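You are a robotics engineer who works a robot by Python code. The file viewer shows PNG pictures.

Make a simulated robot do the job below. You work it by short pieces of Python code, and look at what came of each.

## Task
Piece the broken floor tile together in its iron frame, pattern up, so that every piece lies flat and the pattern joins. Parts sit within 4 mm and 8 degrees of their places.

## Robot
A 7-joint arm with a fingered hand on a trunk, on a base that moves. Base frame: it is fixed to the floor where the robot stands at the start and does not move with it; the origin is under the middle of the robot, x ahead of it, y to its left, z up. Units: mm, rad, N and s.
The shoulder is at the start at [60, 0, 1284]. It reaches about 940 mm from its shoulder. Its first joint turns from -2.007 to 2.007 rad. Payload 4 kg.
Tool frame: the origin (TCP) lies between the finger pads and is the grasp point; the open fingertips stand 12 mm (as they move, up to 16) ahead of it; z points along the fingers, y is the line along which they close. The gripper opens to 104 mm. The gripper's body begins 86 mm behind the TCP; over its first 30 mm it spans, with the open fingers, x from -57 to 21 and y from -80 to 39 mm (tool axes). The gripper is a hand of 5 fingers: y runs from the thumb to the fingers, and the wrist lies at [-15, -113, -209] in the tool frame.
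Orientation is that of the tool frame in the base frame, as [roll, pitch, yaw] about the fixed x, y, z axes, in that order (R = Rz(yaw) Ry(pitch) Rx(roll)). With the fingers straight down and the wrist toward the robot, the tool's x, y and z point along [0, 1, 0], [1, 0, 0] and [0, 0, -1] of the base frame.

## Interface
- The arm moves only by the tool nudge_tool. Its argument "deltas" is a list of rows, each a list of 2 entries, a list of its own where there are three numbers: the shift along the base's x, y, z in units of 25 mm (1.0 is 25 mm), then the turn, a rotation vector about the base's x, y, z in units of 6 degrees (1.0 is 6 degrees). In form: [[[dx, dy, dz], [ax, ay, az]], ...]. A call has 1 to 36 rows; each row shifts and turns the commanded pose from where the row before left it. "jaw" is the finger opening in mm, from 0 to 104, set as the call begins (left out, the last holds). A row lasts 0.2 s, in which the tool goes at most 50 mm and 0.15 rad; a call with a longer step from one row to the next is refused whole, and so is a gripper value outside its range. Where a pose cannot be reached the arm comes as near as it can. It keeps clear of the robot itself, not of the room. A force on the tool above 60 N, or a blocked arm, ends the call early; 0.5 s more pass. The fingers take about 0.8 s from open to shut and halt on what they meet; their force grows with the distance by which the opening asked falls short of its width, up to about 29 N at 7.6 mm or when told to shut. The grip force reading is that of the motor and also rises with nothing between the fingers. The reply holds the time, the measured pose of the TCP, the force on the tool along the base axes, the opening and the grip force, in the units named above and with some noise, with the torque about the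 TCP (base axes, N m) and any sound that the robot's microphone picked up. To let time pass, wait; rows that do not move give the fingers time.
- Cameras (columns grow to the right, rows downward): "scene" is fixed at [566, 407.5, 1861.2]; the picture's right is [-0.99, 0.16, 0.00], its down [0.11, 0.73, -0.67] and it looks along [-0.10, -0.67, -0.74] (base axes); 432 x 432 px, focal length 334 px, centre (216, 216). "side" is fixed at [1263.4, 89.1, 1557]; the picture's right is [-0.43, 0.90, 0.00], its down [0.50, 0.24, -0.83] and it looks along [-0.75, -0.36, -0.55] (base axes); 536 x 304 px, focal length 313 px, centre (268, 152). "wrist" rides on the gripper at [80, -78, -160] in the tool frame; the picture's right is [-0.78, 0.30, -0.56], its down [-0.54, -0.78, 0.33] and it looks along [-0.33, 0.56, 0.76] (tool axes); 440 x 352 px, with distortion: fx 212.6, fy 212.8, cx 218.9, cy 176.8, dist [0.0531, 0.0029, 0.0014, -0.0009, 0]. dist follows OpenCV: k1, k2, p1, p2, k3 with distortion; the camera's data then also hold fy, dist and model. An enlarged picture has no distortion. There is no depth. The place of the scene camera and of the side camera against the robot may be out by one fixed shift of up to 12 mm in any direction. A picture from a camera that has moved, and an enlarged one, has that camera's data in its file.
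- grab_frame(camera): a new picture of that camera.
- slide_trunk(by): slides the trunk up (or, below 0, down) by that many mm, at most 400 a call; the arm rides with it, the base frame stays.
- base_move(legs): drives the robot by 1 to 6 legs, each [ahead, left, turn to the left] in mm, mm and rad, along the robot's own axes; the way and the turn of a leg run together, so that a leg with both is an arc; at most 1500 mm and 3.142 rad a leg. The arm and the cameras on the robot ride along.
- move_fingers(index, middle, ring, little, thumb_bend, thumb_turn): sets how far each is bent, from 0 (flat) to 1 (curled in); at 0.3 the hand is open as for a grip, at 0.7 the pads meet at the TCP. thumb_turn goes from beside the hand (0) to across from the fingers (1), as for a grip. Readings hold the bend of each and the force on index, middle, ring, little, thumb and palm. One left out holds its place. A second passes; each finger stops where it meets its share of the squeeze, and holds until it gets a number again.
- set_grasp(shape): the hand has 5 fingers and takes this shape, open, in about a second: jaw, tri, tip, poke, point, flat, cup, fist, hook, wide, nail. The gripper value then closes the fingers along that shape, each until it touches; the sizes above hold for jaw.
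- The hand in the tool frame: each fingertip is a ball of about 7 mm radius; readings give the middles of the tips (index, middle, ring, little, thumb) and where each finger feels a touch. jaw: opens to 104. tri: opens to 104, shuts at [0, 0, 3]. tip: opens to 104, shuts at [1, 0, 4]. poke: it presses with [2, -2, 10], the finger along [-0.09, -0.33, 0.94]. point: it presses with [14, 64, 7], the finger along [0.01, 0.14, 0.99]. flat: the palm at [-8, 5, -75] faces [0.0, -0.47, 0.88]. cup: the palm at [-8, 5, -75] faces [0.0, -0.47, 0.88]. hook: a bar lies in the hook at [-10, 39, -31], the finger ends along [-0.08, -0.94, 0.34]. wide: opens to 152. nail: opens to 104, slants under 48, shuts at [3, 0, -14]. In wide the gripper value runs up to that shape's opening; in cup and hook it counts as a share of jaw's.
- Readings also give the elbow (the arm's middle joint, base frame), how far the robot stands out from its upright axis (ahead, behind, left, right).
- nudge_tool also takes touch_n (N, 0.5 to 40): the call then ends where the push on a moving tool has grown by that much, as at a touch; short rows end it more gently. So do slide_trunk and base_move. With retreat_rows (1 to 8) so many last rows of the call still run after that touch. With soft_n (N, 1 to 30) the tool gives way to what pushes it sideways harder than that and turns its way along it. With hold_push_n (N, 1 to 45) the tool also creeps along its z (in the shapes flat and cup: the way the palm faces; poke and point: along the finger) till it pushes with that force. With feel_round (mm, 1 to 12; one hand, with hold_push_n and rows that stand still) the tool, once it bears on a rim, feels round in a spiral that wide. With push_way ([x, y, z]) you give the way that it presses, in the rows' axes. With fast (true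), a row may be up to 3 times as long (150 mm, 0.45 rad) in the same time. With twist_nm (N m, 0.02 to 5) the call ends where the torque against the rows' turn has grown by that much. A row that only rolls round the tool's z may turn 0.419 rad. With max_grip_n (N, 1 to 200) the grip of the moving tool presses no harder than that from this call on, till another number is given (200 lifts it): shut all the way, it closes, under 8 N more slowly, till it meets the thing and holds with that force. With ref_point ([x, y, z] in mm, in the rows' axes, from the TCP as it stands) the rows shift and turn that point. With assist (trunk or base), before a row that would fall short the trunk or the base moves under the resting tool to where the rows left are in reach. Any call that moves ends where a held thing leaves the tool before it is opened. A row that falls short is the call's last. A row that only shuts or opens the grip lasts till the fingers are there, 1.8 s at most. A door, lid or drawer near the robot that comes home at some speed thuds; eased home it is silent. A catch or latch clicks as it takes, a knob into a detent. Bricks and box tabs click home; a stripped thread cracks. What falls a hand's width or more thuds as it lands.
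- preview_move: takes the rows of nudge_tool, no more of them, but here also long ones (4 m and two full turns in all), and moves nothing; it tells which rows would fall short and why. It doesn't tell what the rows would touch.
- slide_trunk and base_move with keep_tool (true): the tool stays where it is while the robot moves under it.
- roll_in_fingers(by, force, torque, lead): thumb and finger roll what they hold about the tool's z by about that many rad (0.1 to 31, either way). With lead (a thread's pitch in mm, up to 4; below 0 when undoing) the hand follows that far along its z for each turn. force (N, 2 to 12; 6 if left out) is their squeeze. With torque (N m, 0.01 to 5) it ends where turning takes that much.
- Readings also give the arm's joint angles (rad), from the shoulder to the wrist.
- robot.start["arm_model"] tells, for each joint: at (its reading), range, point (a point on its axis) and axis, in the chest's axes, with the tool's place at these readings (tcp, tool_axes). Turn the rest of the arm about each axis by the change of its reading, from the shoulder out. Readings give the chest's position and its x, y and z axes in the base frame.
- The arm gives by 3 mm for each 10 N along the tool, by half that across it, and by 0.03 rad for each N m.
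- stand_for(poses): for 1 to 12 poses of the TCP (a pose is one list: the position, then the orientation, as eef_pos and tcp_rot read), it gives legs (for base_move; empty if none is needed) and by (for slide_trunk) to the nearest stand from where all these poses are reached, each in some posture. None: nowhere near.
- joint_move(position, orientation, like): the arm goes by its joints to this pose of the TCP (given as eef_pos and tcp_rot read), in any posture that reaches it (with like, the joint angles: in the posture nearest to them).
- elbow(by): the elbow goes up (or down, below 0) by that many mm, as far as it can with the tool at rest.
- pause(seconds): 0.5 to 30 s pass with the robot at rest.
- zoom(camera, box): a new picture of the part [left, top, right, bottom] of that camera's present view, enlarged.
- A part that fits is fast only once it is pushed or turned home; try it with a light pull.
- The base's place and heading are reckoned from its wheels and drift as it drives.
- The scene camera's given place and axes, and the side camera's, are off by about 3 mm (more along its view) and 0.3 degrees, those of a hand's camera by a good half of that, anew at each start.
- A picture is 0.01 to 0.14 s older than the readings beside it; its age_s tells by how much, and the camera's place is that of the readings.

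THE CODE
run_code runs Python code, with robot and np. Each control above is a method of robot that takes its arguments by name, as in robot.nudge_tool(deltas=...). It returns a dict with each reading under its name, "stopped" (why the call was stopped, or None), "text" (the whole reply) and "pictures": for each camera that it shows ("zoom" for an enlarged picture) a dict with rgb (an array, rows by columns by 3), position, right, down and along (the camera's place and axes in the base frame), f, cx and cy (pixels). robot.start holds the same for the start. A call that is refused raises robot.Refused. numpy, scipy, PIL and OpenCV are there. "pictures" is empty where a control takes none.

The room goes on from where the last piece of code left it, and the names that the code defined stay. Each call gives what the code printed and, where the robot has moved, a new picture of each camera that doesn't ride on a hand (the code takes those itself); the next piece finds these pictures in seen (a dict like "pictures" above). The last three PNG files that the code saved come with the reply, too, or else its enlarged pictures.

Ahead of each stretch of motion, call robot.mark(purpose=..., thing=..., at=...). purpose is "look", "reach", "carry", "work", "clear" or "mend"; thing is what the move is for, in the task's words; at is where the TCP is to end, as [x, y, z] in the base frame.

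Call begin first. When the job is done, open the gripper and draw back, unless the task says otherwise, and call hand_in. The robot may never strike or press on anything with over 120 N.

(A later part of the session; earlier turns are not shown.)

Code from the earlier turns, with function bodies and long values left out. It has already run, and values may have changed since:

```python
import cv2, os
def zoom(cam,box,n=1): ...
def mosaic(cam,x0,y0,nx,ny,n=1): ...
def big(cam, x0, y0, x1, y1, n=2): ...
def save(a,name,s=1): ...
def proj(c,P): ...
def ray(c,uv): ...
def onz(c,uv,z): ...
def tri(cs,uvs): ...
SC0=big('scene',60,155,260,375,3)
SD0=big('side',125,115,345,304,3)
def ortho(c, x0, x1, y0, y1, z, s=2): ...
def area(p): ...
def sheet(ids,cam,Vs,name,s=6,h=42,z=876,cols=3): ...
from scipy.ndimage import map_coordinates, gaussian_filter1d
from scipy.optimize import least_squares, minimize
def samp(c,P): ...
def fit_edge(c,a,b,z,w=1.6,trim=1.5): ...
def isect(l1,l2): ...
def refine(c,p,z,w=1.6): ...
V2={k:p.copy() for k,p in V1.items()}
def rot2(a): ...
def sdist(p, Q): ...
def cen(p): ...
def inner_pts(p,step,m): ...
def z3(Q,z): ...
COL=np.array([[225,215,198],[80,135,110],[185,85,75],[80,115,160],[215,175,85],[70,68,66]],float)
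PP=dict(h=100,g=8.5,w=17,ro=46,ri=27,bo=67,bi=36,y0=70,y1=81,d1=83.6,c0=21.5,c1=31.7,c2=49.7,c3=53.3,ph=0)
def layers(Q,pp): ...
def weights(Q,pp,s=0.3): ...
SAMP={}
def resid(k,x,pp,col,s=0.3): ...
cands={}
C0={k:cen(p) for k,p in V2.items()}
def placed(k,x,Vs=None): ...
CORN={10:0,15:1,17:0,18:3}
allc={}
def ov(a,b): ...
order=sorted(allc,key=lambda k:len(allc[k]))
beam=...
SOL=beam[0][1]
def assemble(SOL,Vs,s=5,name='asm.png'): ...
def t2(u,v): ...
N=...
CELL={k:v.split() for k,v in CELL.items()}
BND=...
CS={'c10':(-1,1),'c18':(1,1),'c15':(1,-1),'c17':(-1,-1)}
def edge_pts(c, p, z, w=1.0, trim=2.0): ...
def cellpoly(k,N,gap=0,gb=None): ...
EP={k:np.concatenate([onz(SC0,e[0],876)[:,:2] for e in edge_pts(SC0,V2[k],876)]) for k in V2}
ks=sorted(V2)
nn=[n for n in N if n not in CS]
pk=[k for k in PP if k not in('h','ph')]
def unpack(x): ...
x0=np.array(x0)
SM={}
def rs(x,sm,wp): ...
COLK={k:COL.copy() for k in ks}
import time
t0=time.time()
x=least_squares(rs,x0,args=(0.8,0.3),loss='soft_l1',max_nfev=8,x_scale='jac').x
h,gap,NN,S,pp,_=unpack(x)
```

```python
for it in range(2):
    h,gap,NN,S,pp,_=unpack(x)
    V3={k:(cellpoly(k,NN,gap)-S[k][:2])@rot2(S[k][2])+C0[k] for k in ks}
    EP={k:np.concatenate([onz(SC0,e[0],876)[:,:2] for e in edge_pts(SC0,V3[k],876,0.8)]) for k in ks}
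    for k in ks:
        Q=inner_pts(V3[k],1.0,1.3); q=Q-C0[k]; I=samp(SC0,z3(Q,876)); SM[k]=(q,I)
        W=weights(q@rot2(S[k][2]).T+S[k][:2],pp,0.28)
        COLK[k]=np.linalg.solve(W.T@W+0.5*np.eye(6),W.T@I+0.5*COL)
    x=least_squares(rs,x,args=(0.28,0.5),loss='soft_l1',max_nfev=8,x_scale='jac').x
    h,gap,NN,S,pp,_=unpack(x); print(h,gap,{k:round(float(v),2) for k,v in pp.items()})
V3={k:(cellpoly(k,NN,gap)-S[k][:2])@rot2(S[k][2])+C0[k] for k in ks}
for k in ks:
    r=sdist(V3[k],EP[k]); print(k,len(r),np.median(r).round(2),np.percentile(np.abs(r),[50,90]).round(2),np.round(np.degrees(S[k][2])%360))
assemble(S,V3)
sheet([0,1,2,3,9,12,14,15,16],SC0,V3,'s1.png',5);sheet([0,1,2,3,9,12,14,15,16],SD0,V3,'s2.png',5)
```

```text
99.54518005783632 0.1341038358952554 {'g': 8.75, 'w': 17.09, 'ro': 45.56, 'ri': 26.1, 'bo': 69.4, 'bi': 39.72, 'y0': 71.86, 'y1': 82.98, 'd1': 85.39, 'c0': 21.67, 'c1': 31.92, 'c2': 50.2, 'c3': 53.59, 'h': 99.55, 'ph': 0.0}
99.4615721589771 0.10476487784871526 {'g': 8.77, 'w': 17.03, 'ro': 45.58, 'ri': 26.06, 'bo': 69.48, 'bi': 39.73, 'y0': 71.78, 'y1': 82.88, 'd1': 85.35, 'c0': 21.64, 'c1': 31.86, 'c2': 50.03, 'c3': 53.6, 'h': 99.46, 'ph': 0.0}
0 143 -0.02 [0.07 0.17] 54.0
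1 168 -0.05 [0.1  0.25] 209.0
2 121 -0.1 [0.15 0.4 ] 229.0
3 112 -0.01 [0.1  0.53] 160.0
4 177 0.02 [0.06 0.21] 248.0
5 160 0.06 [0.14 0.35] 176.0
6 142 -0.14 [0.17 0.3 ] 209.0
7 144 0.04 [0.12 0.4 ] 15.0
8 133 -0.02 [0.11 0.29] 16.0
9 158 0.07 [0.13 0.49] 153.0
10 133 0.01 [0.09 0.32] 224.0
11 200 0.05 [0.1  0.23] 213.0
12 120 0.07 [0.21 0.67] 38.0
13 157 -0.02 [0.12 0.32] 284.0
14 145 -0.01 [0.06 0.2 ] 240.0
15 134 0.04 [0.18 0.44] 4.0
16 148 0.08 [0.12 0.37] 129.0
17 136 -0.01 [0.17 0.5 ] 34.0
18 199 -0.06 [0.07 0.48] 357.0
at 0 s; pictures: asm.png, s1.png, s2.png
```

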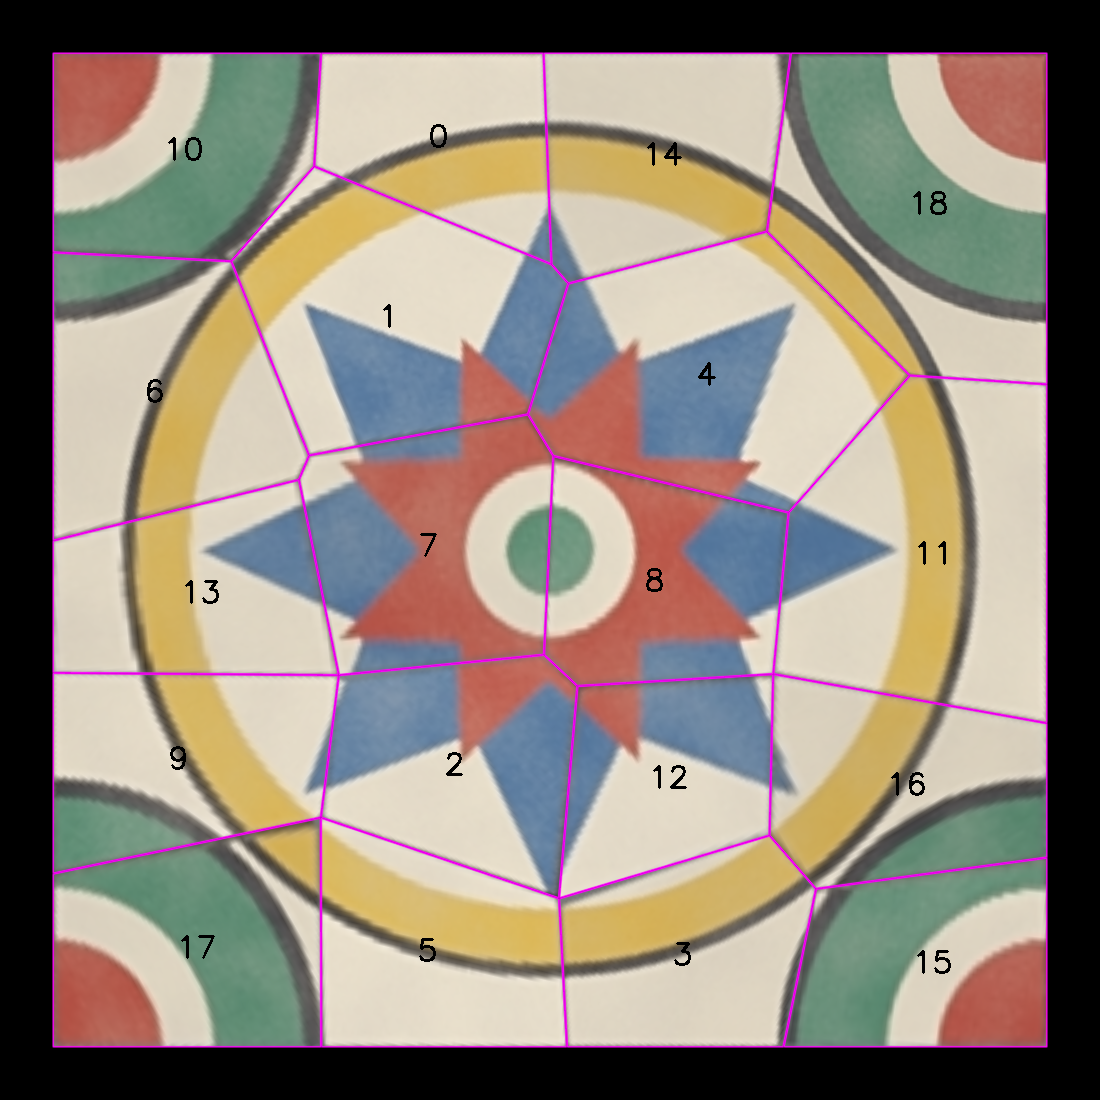

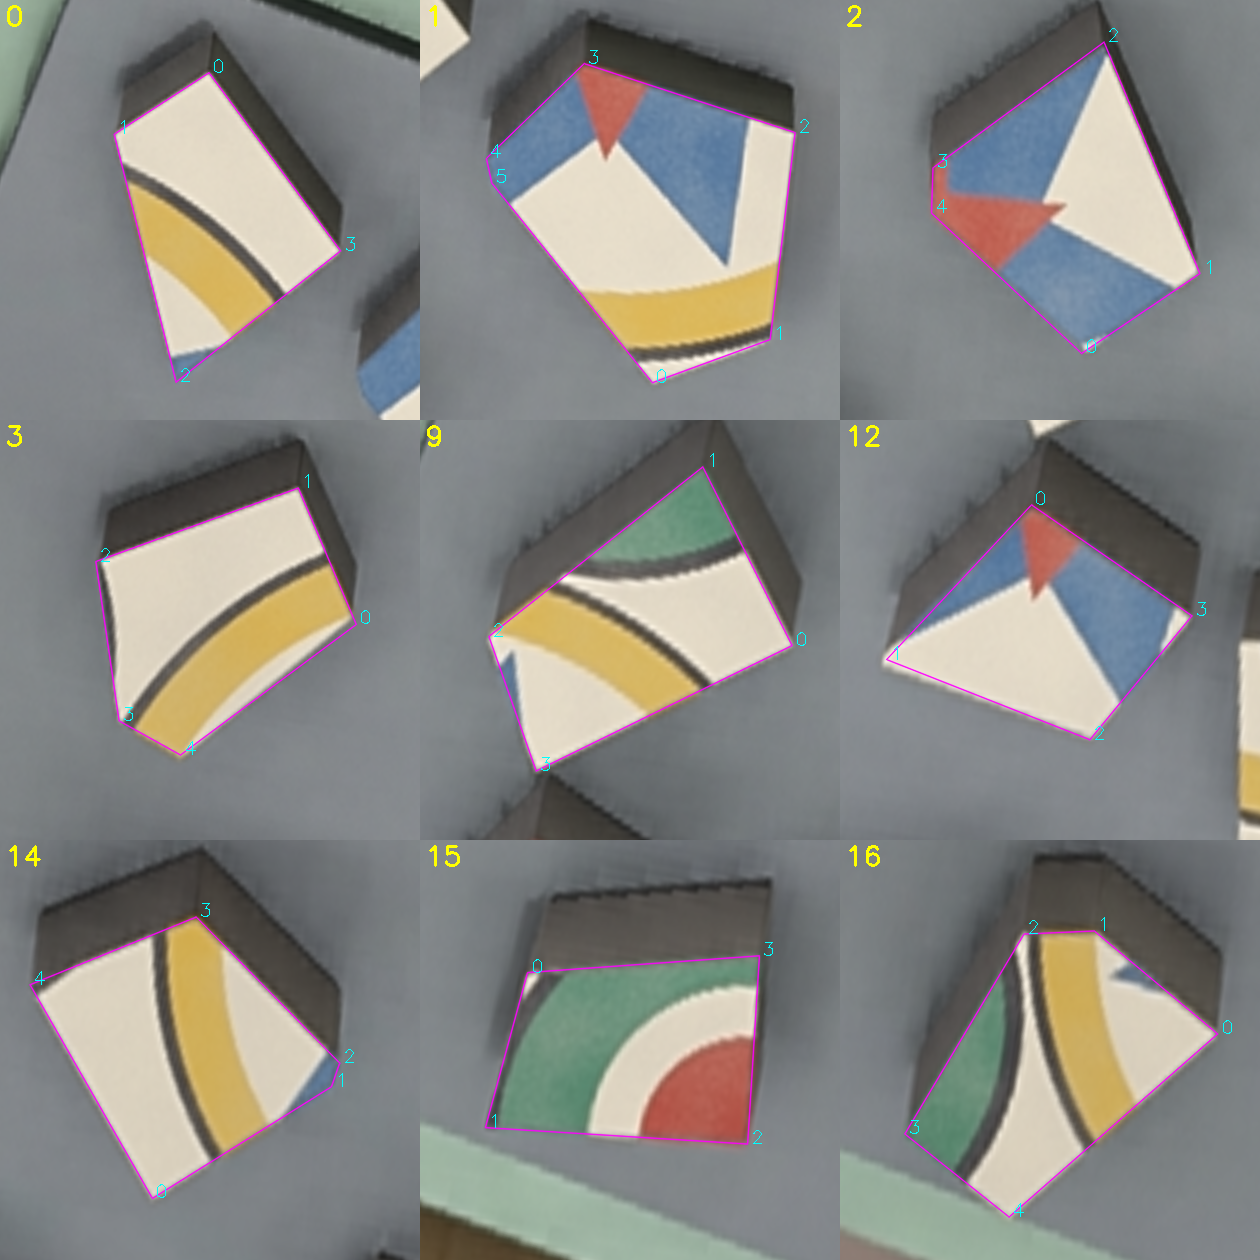

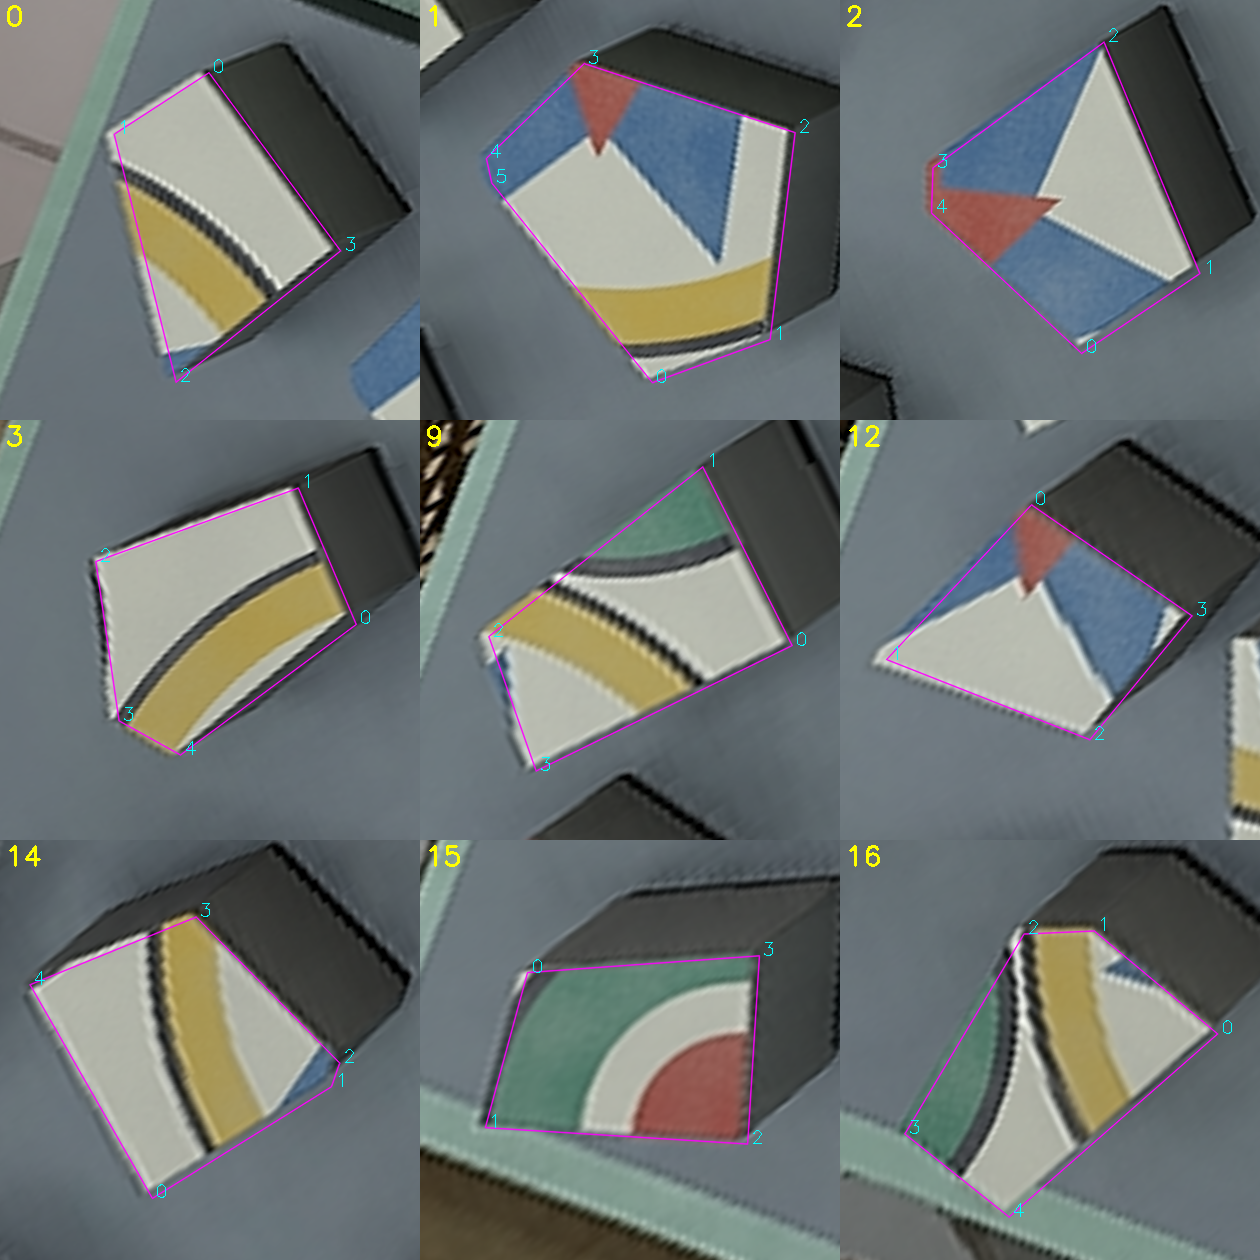

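```python
from scipy.spatial.transform import Rotation as Rot
ZT=876
def camadj(c,d):
    R=Rot.from_rotvec(d[3:6]).as_matrix(); o=dict(c); o['position']=c['position']+d[:3]
    for a in('right','down','along'): o[a]=R@c[a]
    return o
def fit_top(c,k,x0,z,col=None,sm=0.28,m=1.3,free=(0,1,2)):
    # x: world pose of the tile frame as seen on piece k (tx,ty,theta)
    P=cellpoly(k,NN,gap); q=inner_pts(P,1.0,m); W=weights(q,pp,sm); c0=cen(P)
    def f(x,col):
        return samp(c,z3((q-c0)@rot2(x[2]).T+x[:2],z))-W@col
    x=np.array(x0,float)
    for it in range(3):
        I=samp(c,z3((q-c0)@rot2(x[2]).T+x[:2],z)); col=np.linalg.solve(W.T@W+0.01*np.eye(6),W.T@I+0.01*COL)
        x=least_squares(lambda x:f(x,col).ravel(),x,loss='soft_l1',f_scale=15,x_scale=[1,1,0.03],diff_step=None).x
    return x
POLY={k:cellpoly(k,NN,gap) for k in ks}; CT={k:cen(POLY[k]) for k in ks}
def wpoly(k,x): return (POLY[k]-CT[k])@rot2(x[2]).T+x[:2]
W0={k:np.r_[(CT[k]-S[k][:2])@rot2(S[k][2])+C0[k],-S[k][2]] for k in ks}
Wd={k:fit_top(SD0,k,W0[k]+[-1.3,0.7,0],876) for k in ks if k!=18}
for k in Wd: print(k,W0[k].round(2),(Wd[k]-W0[k]).round(3))
```

```text
0 [ 479.88 -233.92   -7.22] [-1.712  0.416  0.005]
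1 [ 541.99 -274.85   -3.64] [-1.526  0.568  0.002]
2 [ 635.12 -324.48   -3.99] [-0.946  1.086  0.01 ]
3 [ 463.31 -331.64   -9.08] [-1.599  0.571 -0.   ]
4 [ 566.32 -393.96   -4.33] [-1.39   0.934  0.005]
5 [ 660.59 -408.74   -3.07] [-1.124e+00  1.409e+00  1.000e-03]
6 [ 439.04 -424.16   -3.65] [-1.344  0.618  0.005]
7 [ 549.41 -483.26   -6.55] [-1.08e+00  8.85e-01  1.00e-03]
8 [ 634.16 -493.7    -6.56] [-1.152  1.501  0.007]
9 [ 382.21 -514.43   -8.96] [-1.401  0.269  0.007]
10 [ 494.74 -542.18   -3.92] [-1.184  0.972  0.005]
11 [ 591.91 -567.89   -3.72] [-1.104  1.288  0.005]
12 [ 363.93 -581.69   -6.95] [-1.422  0.457 -0.   ]
13 [ 419.59 -609.55   -4.96] [-1.284  0.701  0.004]
14 [ 494.6  -618.58   -4.19] [-1.109  0.997  0.004]
15 [ 331.91 -668.96   -6.35] [-1.391  0.7   -0.011]
16 [ 430.85 -704.5    -8.53] [-1.193e+00  8.480e-01  1.000e-03]
17 [ 547.85 -702.02   -6.87] [-0.888  1.23  -0.004]
at 0 s; pictures: none, as the robot has not moved
```

```python
def crop(c,P,hw,hh,s):
    u,v=np.round(proj(c,P)).astype(int); a=c['rgb'][max(v-hh,0):v+hh,max(u-hw,0):u+hw]
    return cv2.resize(a,None,fx=s,fy=s,interpolation=cv2.INTER_CUBIC)
g=lambda a:255*(np.clip(a,0,255)/255)**0.6
save(g(np.hstack([crop(SD0,np.r_[W0[2][:2],870],65,55,5),crop(SD0,np.r_[W0[5][:2],870],65,55,5)])),'c1.png')
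save(g(SC0['rgb'][1040:1270,85:315]),'c2.png',5)
save(g(np.hstack([SD0['rgb'][670:770,740:860],SD0['rgb'][1020:1120,550:670]])),'c3.png',6)
```

```text
at 0 s; pictures: c1.png, c2.png, c3.png
```

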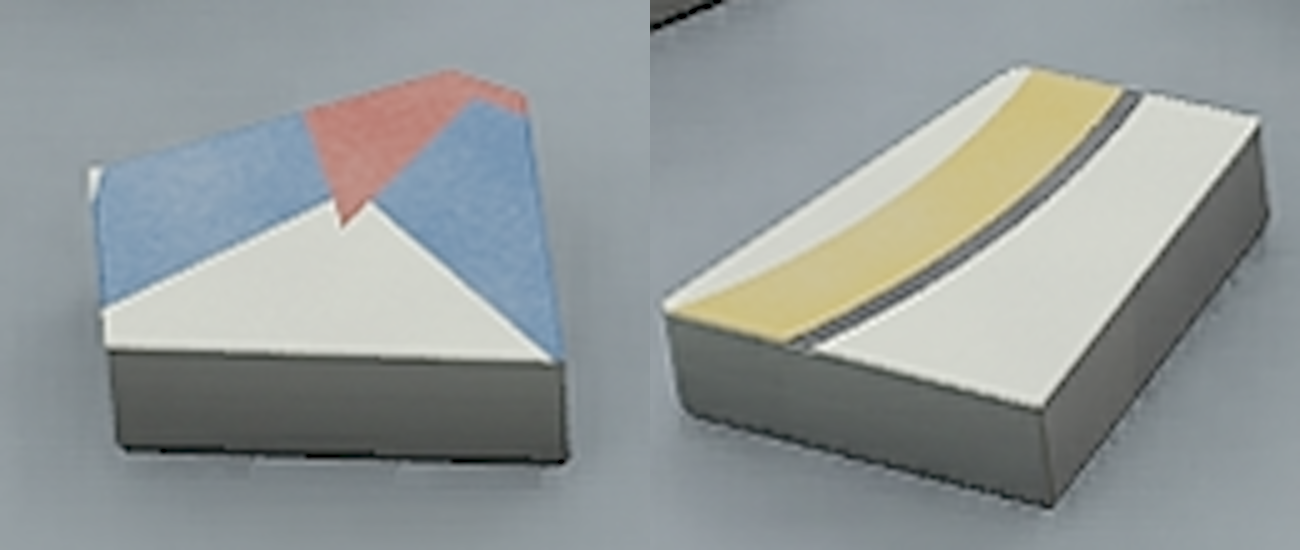

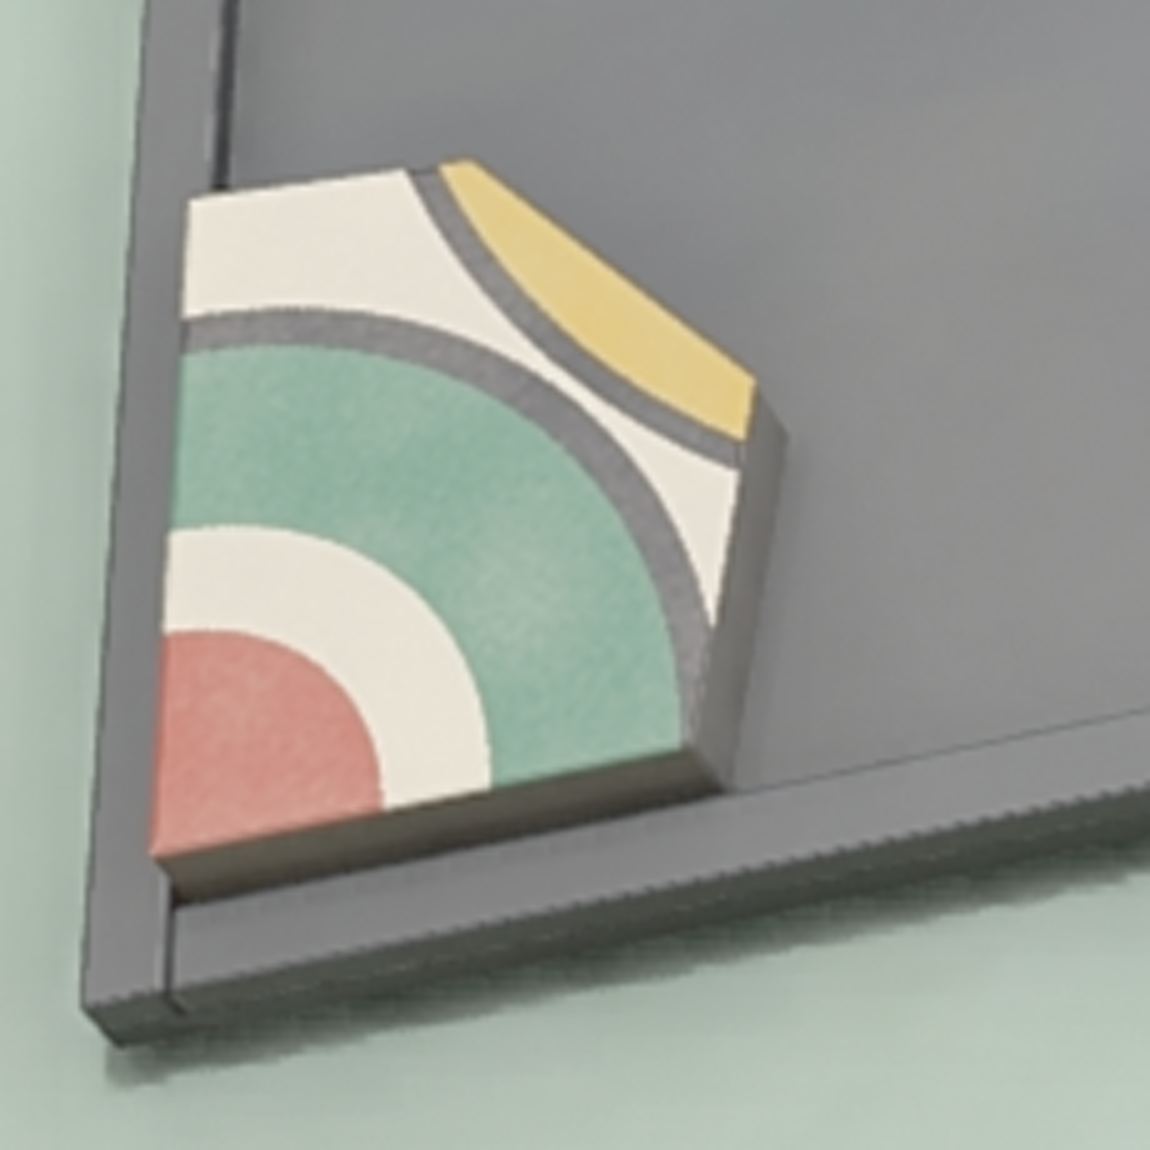

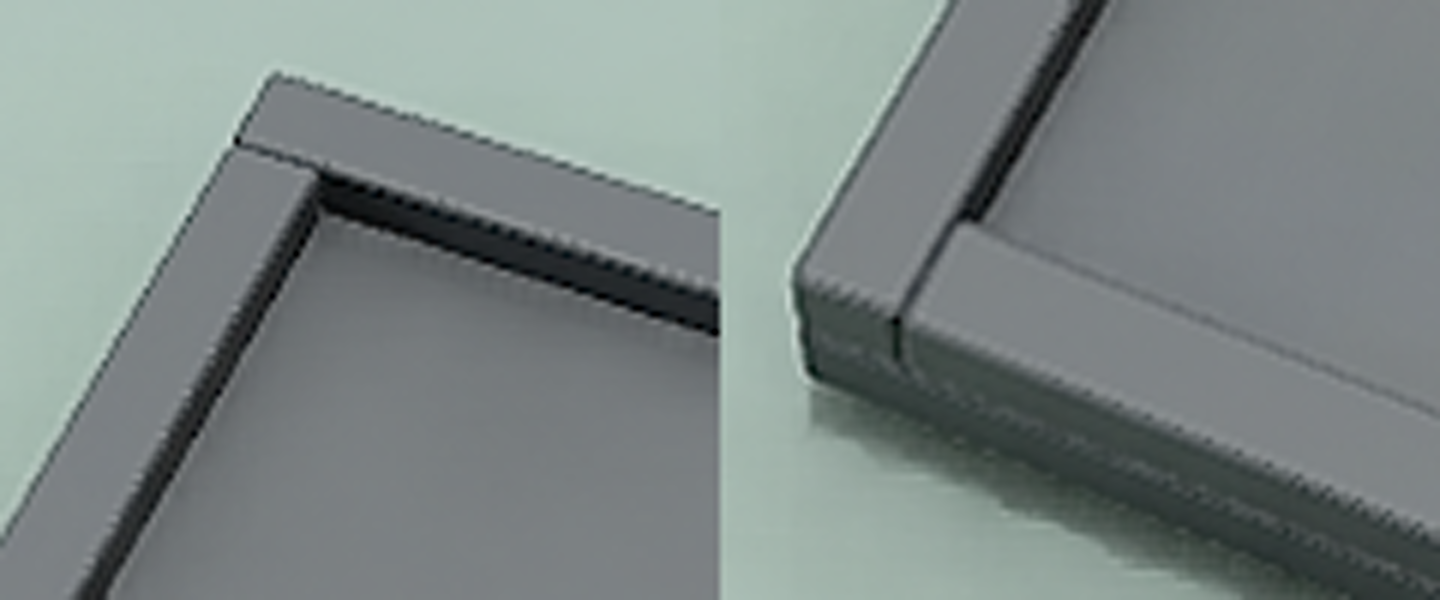

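```python
kk=[k for k in ks if k!=18]
U1=np.array([proj(SC0,z3(W0[k][:2],876)) for k in kk]); U2=np.array([proj(SD0,z3(Wd[k][:2],876)) for k in kk])
def rb(x):
    a=camadj(SC0,x[:6]); b=camadj(SD0,x[6:12]); z=x[12]
    return np.r_[((onz(a,U1,z)-onz(b,U2,z))[:,:2]/0.1).ravel(),x[:3]/2.5,x[3:6]/0.003,x[6:9]/2.5,x[9:12]/0.003]
r=least_squares(rb,np.r_[np.zeros(12),876],x_scale=[1,1,1,.001,.001,.001]*2+[1]); print(r.x.round(4),np.std(r.fun[:36])*0.1)
ADJ={'scene':r.x[:6].copy(),'side':r.x[6:12].copy()}; ZT=r.x[12]
SC1=camadj(SC0,ADJ['scene']); SD1=camadj(SD0,ADJ['side'])
W1={}
for k in ks:
    p=onz(SC1,proj(SC0,z3(W0[k][:2],876)),ZT)[:2]; W1[k]=fit_top(SC1,k,np.r_[p,W0[k][2]],ZT)
rows=[]
for nm,c in(('sc',SC1),('sd',SD1)):
  for k in kk:
    p=wpoly(k,W1[k])
    for i in range(len(p)):
        a,b=p[i],p[(i+1)%len(p)]; L=np.linalg.norm(b-a)
        if L<22: continue
        t=(b-a)/L; n=np.array([t[1],-t[0]]); m=(a+b)/2
        v=(c['position'][:2]-m)/(c['position'][2]-(ZT-15)); vn=v@n
        if vn<0.2: continue
        ss=np.arange(4,L-4,0.5)+15*(v@t); ds=np.arange(15*vn-3.5,15*vn+3.5,0.05)
        I=samp(c,z3(a+ss[:,None,None]*t+ds[None,:,None]*n,ZT)).mean((0,2)); G=gaussian_filter1d(I,4,order=1)
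        j=G[15:-15].argmax()+15; rows.append((nm=='sd',vn,ds[j],G[j]*20))
rows=np.array(rows,float)
for s in(0,1):
    R=rows[(rows[:,0]==s)&(rows[:,3]>8)]; cf=np.polyfit(R[:,1],R[:,2],1); print(s,len(R),cf,np.std(np.polyval(cf,R[:,1])-R[:,2]))
    print(R[np.argsort(R[:,1])][:,1:].round(2).tolist())
```

```text
[-8.930000e-02 -5.795000e-01 -3.490000e-01  3.600000e-03 -1.300000e-03
  1.400000e-03  8.930000e-02  5.795000e-01  3.496000e-01  2.200000e-03
 -1.600000e-03 -2.000000e-03  8.773282e+02] 0.10055052166705841
0 30 [12.64801086  1.49357626] 0.7793041120000718
[[0.29, 6.13, 16.14], [0.33, 6.41, 10.65], [0.35, 4.43, 38.36], [0.43, 5.93, 41.87], [0.44, 8.87, 19.55], [0.46, 9.19, 28.46], [0.51, 7.74, 8.66], [0.53, 7.62, 15.29], [0.55, 7.53, 20.37], [0.58, 8.04, 11.03], [0.58, 9.11, 11.99], [0.6, 10.44, 14.83], [0.62, 8.92, 16.49], [0.63, 8.9, 39.44], [0.64, 9.06, 20.14], [0.66, 9.25, 36.82], [0.67, 9.24, 34.93], [0.72, 10.15, 46.98], [0.72, 10.27, 52.64], [0.74, 10.76, 34.14], [0.8, 11.74, 43.51], [0.81, 11.38, 44.56], [0.86, 12.5, 45.86], [0.89, 12.94, 31.43], [0.9, 12.84, 37.29], [0.91, 13.09, 27.16], [0.91, 13.12, 39.99], [0.99, 14.19, 35.53], [1.01, 14.64, 35.43], [1.03, 15.26, 33.79]]
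1 30 [15.51653921 -0.85608063] 0.20048751084014502
[[0.32, 4.44, 38.31], [0.35, 4.32, 40.34], [0.48, 6.69, 34.99], [0.5, 6.53, 27.4], [0.62, 9.01, 52.44], [0.65, 9.03, 42.41], [0.69, 9.74, 48.7], [0.77, 11.17, 63.05], [0.78, 11.23, 48.92], [0.87, 12.73, 67.34], [0.88, 12.82, 37.46], [0.9, 13.17, 46.54], [0.93, 13.5, 50.34], [0.94, 13.53, 63.83], [0.96, 14.4, 53.5], [0.98, 14.07, 64.28], [1.0, 14.67, 58.11], [1.03, 15.07, 76.37], [1.06, 15.88, 66.18], [1.14, 16.77, 74.13], [1.15, 17.2, 63.38], [1.22, 18.04, 48.52], [1.25, 18.3, 48.06], [1.3, 19.48, 57.38], [1.39, 20.41, 57.71], [1.4, 21.13, 54.66], [1.46, 22.08, 59.72], [1.48, 22.16, 47.41], [1.49, 22.02, 49.83], [1.59, 23.81, 40.85]]
at 0 s; pictures: none, as the robot has not moved
```

```python
x18=W1[18]; th=(x18[2]+np.pi)%(2*np.pi)-np.pi
FC=x18[:2]-rot2(th)@CT[18]; print('tile frame by piece 18',FC,np.degrees(th))
try:
    import matplotlib; matplotlib.use('Agg'); import matplotlib.pyplot as plt; HAVE=True
except Exception as e: HAVE=False; print(e)
def prof(c,side,s0,s1,z,FC,th):
    R=rot2(th+side*np.pi/2); ds=np.arange(88,122,0.05); ss=np.arange(s0,s1,0.5)
    Q=np.stack(np.broadcast_arrays(ds[None,:],ss[:,None]),-1)@R.T+FC
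    return ds,samp(c,z3(Q,z)).mean((0,2))
from scipy.signal import find_peaks
for side in range(4):
    for nm,c in(('sc',SC1),('sd',SD1)):
        for s0,s1 in (((-90,-60),(-10,20)) if side==0 else ((-30,0),(60,90)) if side==1 else ((-90,-60),(60,90))):
            ds,I=prof(c,side,s0,s1,868,FC,th); G=gaussian_filter1d(I,3,order=1)*20
            pk_,_=find_peaks(np.abs(G),height=5,prominence=3)
            n=rot2(th+side*np.pi/2)[:,0]; m=FC+n*100+rot2(th+side*np.pi/2)[:,1]*(s0+s1)/2
            vn=(c['position'][:2]-m)@n/(c['position'][2]-868)
            print(side,nm,s0,'vn %.2f'%vn,[(round(ds[j],2),round(G[j])) for j in pk_].__repr__().replace('np.float64',''))
```

```text
tile frame by piece 18 [809.35833667 -98.45091166] 3.2342246212987242
No module named 'matplotlib'
0 sc -90 vn -0.32 [((98.1), -41), ((99.75), 47), ((106.85), -14), ((107.7), 82)]
0 sc -10 vn -0.32 [((98.2), -48), ((99.85), 56), ((101.0), -6), ((107.05), -20), ((107.85), 86)]
0 sd -90 vn 0.53 [((100.3), -25), ((101.0), 37), ((101.6), -6), ((107.1), 9), ((107.9), -62), ((110.95), 14), ((111.9), -14), ((114.0), 14), ((116.9), 58)]
0 sd -10 vn 0.53 []
1 sc -30 vn 0.42 [((100.8), -20), ((101.5), 25), ((108.7), -52), ((111.35), -8), ((117.25), 53)]
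1 sc 60 vn 0.42 [((100.95), -21), ((101.7), 29), ((108.45), -58), ((111.4), -9), ((113.55), 8), ((117.4), 55)]
1 sd -30 vn 0.09 [((100.45), -38), ((101.1), 48), ((101.8), -8), ((108.05), -65), ((108.85), 14), ((109.25), -16), ((112.4), 47)]
1 sd 60 vn 0.09 [((100.55), -24), ((101.2), 32), ((107.5), 10), ((108.2), -49), ((108.95), 10), ((109.35), -7), ((112.65), 44)]
2 sc -90 vn 0.12 [((100.4), -43), ((101.2), 59), ((108.35), -47), ((109.8), 105), ((112.5), 6)]
2 sc 60 vn 0.12 [((100.5), -19), ((101.3), 38), ((108.45), -32), ((110.0), 86), ((113.25), 7)]
2 sd -90 vn -0.82 [((92.7), -6), ((94.75), 8), ((95.5), -64), ((96.65), 7), ((98.4), -5), ((100.0), 58), ((101.25), -5), ((106.7), -21), ((107.55), 91), ((108.65), -16)]
2 sd 60 vn -0.82 [((92.9), -7), ((95.85), -70), ((96.7), 10), ((98.7), -6), ((100.1), 79), ((101.1), -17), ((107.05), -26), ((107.85), 117), ((108.8), -9)]
3 sc -90 vn -0.62 [((92.9), -6), ((96.2), -54), ((99.4), 56), ((105.85), -5), ((107.2), 83)]
3 sc 60 vn -0.62 [((96.55), -49), ((99.55), 60), ((100.95), -6), ((106.2), -5), ((107.55), 84)]
3 sd -90 vn -0.38 [((96.0), -6), ((96.85), 8), ((97.55), -83), ((98.3), 7), ((99.8), 72), ((100.8), -5), ((106.8), -39), ((107.45), 129), ((108.35), -15)]
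3 sd 60 vn -0.38 [((96.7), -11), ((97.3), 10), ((97.95), -92), ((98.7), 9), ((99.9), 73), ((101.1), -8), ((106.6), 8), ((107.2), -64), ((107.85), 141), ((108.6), -22)]
at 0 s; pictures: none, as the robot has not moved
```

```python
AM=robot.start['arm_model']; Q0=np.array(AM['at']); QR=np.array(AM['range']); PT=np.array(AM['point']); AX=np.array(AM['axis']); AX/=np.linalg.norm(AX,axis=1)[:,None]
T0=np.array(AM['tcp']); R0=np.array(AM['tool_axes']).T
def rodr(a,t):
    K=np.array([[0,-a[2],a[1]],[a[2],0,-a[0]],[-a[1],a[0],0]]); return np.eye(3)+np.sin(t)*K+(1-np.cos(t))*K@K
def fk(q,full=False):
    R=np.eye(3); t=np.zeros(3); ps=[];ax=[]
    for i in range(7):
        p=R@PT[i]+t; a=R@AX[i]; ps.append(p); ax.append(a)
        Ri=rodr(a,q[i]-Q0[i]); R=Ri@R; t=Ri@(t-p)+p
    return (R@T0+t,R@R0,np.array(ps),np.array(ax)) if full else (R@T0+t,R@R0)
def Rtool(phi): # fingers down; phi = azimuth of the tool's y
    y=np.array([np.cos(phi),np.sin(phi),0]); z=np.array([0,0,-1.]); return np.stack([np.cross(y,z),y,z],1)
def ik(P,R,q,n=60):
    q=q.copy(); mid=QR.mean(1); half=(QR[:,1]-QR[:,0])/2
    for it in range(n):
        p,r,ps,ax=fk(q,True); e=np.r_[(P-p)/300,Rot.from_matrix(R@r.T).as_rotvec()]
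        J=np.vstack([np.cross(ax,p-ps).T/300,ax.T]); Jp=J.T@np.linalg.inv(J@J.T+1e-3*np.eye(6))
        u=(q-mid)/half; dq=Jp@e+(np.eye(7)-Jp@J)@(-0.3*u**5)*(it<n-12)
        dq*=min(1,0.4/(np.abs(dq).max()+1e-9)); q=np.clip(q+dq,QR[:,0],QR[:,1])
    p,r=fk(q); return q,np.linalg.norm(P-p)+300*np.linalg.norm(Rot.from_matrix(R@r.T).as_rotvec())
for uv in [(1135,143),(960,940),(880,1300)]: print('table edge',onz(SC1,np.array(uv,float),857).round())
print('other table',onz(SC1,np.array([1026,105.]),760).round())
def pinches(k):
    P=POLY[k]-CT[k]; out=[]; n=len(P)
    t=np.roll(P,-1,0)-P; L=np.linalg.norm(t,axis=1); t=t/L[:,None]; nr=np.stack([t[:,1],-t[:,0]],1)
    for i in range(n):
        for j in range(i+1,n):
            best=None
            for a in np.radians(np.arange(0,360,1)):
                d=np.array([np.cos(a),np.sin(a)]); ai=np.degrees(np.arccos(np.clip(d@nr[i],-1,1))); aj=np.degrees(np.arccos(np.clip(-d@nr[j],-1,1)))
                if max(ai,aj)>22: continue
                for off in np.arange(-8,8.1,0.5):
                    o=off*np.array([-d[1],d[0]])
                    ci=o+d*((P[i]-o)@nr[i])/(d@nr[i]); cj=o+d*((P[j]-o)@nr[j])/(d@nr[j])
                    si=(ci-P[i])@t[i]; sj=(cj-P[j])@t[j]; m=min(si,L[i]-si,sj,L[j]-sj)
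                    if m<5: continue
                    cost=max(ai,aj)+2.5*abs(off)+2*max(0,9-m)
                    if best is None or cost<best[0]: best=(cost,i,j,a,off,ci,cj,max(ai,aj),m)
            if best: out.append(best)
    return sorted(out,key=lambda b:b[0])
def nbr(k,i):
    a,b=CELL[k][i],CELL[k][(i+1)%len(CELL[k])]
    for j,c in CELL.items():
        if j!=k and a in c and b in c: return j
    return 'rim'
PIN={k:pinches(k) for k in kk}
for k in kk:
    dl=(np.degrees(th-W1[k][2])+180)%360-180
    print(k,'turn %.0f'%dl,' | '.join('%s-%s dir %.0f off %.1f ang %.0f m %.0f w %.0f'%(nbr(k,b[1]),nbr(k,b[2]),np.degrees(b[3]),b[4],b[7],b[8],np.linalg.norm(b[5]-b[6])) for b in PIN[k]))
```

```text
table edge [ 244. -691.  857.]
table edge [478. -78. 857.]
table edge [545.  97. 857.]
other table [ 293. -859.  760.]
0 turn 56 10-14 dir 179 off 0.0 ang 3 m 6 w 46 | 1-rim dir 259 off 0.0 ang 11 m 17 w 33
1 turn -148 7-0 dir 264 off 0.0 ang 17 m 14 w 48 | 10-4 dir 152 off -0.5 ang 13 m 5 w 64 | 6-4 dir 180 off 0.0 ang 22 m 7 w 61 | 10-7 dir 122 off 2.5 ang 21 m 5 w 57
2 turn -128 9-12 dir 174 off 0.0 ang 1 m 14 w 48 | 5-7 dir 263 off 0.0 ang 13 m 15 w 40
3 turn 163 5-15 dir 176 off 0.0 ang 8 m 9 w 48 | rim-12 dir 278 off 0.0 ang 9 m 16 w 37 | 5-16 dir 205 off -6.0 ang 22 m 5 w 52
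4 turn -109 8-14 dir 271 off 0.0 ang 15 m 12 w 49 | 8-18 dir 235 off 0.0 ang 21 m 7 w 53 | 1-11 dir 160 off 0.0 ang 22 m 7 w 65 | 11-14 dir 306 off 1.5 ang 21 m 5 w 56
5 turn 179 17-3 dir 182 off 0.0 ang 2 m 10 w 48 | rim-2 dir 261 off 0.0 ang 10 m 19 w 38
6 turn -148 13-10 dir 276 off 0.0 ang 9 m 17 w 51 | rim-1 dir 191 off 0.0 ang 11 m 18 w 45
7 turn 19 2-1 dir 278 off 0.0 ang 3 m 19 w 46 | 13-8 dir 184 off 0.0 ang 8 m 15 w 47
8 turn 19 7-11 dir 176 off 0.0 ang 1 m 15 w 47 | 12-4 dir 265 off 0.0 ang 9 m 15 w 40
9 turn 156 rim-2 dir 176 off 0.0 ang 4 m 10 w 55 | 17-13 dir 276 off 0.0 ang 6 m 24 w 34
10 turn -132 6-rim dir 269 off 0.0 ang 2 m 11 w 41 | rim-0 dir 184 off 0.0 ang 7 m 5 w 53 | rim-1 dir 159 off 0.0 ang 21 m 7 w 51
11 turn -144 16-18 dir 262 off 0.0 ang 4 m 9 w 64 | 8-rim dir 181 off 0.0 ang 6 m 9 w 52 | 4-rim dir 159 off -2.5 ang 21 m 5 w 51
12 turn 42 2-16 dir 177 off 0.0 ang 2 m 11 w 40 | 3-8 dir 280 off 0.0 ang 7 m 14 w 36
13 turn -73 rim-7 dir 186 off 0.0 ang 6 m 13 w 53 | 9-6 dir 277 off 0.0 ang 7 m 23 w 33
14 turn -117 0-18 dir 177 off 0.0 ang 5 m 14 w 46 | 4-rim dir 277 off 0.0 ang 8 m 20 w 41
15 turn 7 rim-16 dir 274 off 0.0 ang 4 m 21 w 34 | 3-rim dir 174 off 0.0 ang 6 m 12 w 49
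16 turn 132 12-rim dir 179 off 0.0 ang 1 m 11 w 55 | 15-11 dir 269 off 0.0 ang 9 m 17 w 36 | 3-rim dir 202 off 4.5 ang 22 m 5 w 56
17 turn 37 rim-5 dir 180 off 0.0 ang 0 m 14 w 53 | rim-9 dir 276 off 0.0 ang 6 m 23 w 40
at 0 s; pictures: none, as the robot has not moved
```

```python
def phirange(P,base,hd,zc,marg=0.12):
    Rb=rodr(np.array([0,0,1.]),hd); p=Rb.T@(np.array(P,float)-np.r_[base,zc]); az=np.arctan2(p[1],p[0]-60)
    best=None
    q,e=ik(p,Rtool(az),np.array([-az,0.9,0,1.3,0,0.6,0]),80)
    if e>2: return None
    out=[]
    for s in(-1,1):
        qq=q.copy(); last=0
        for d in range(10,200,10):
            qq,e=ik(p,Rtool(az+s*np.radians(d)),qq,30)
            if e>2 or qq[3]<0.3: break
            last=d
        out.append(round(np.degrees(az+hd)+s*last))
    return out
pts={'f18':(880,-30,880),'f15':(890,-170,880),'f10':(725,-25,880),'p0':(480,-234,880),'p5':(660,-409,880),'p11':(592,-568,880),'p17':(548,-702,880),'p15':(332,-669,880)}
t0=time.time()
for base,hd,zc in [((100,-170),0,1284),((100,-170),0,1200),((100,-170),0,1120),((130,-90),0,1200),((130,-90),-0.36,1200),((115,-130),-0.2,1200)]:
    print(base,hd,zc,{n:phirange(P,base,hd,zc) for n,P in pts.items()})
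print(time.time()-t0)
```

```text
(100, -170) 0 1284 {'f18': [-39, 51], 'f15': [-50, 40], 'f10': [-116, 134], 'p0': [-201, 179], 'p5': [-186, 124], 'p11': [-173, 67], 'p17': [-144, 16], 'p15': [-251, 119]}
(100, -170) 0 1200 {'f18': [-49, 61], 'f15': [-60, 50], 'f10': [-136, 154], 'p0': [-201, 179], 'p5': [-206, 154], 'p11': [-193, 87], 'p17': [-154, 26], 'p15': [-261, 119]}
(100, -170) 0 1120 {'f18': [-59, 61], 'f15': [-70, 50], 'f10': [-146, 164], 'p0': [-201, 179], 'p5': [-206, 164], 'p11': [-193, 97], 'p17': [-154, 36], 'p15': [-261, 119]}
(130, -90) 0 1200 {'f18': [-75, 75], 'f15': [-87, 53], 'f10': [-173, 197], 'p0': [-216, 164], 'p5': [-204, 126], 'p11': [-170, 50], 'p17': [-130, 0], 'p15': [-216, 44]}
(130, -90) -0.36 1200 {'f18': [-73, 77], 'f15': [-85, 55], 'f10': [-171, 199], 'p0': [-213, 167], 'p5': [-212, 148], 'p11': [-178, 62], 'p17': [-139, 11], 'p15': [-235, 65]}
(115, -130) -0.2 1200 {'f18': [-61, 69], 'f15': [-72, 58], 'f10': [-168, 192], 'p0': [-207, 173], 'p5': [-209, 151], 'p11': [-186, 74], 'p17': [-146, 24], 'p15': [-253, 107]}
14.768836259841919
at 0 s; pictures: none, as the robot has not moved
```

```python
a=zoom('scene',[170,200,400,430],2); save(255*(a['rgb']/255)**0.7,'b1.png',2.5); ZA=a
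b=zoom('side',[250,0,536,304*286/536+100],2); save(255*(b['rgb']/255)**0.7,'b2.png',2)
w=robot.grab_frame(camera='wrist')['pictures']['wrist']; save(w['rgb'],'w.png',2)
```

```text
at 0 s; pictures: b1.png, b2.png, w.png
```

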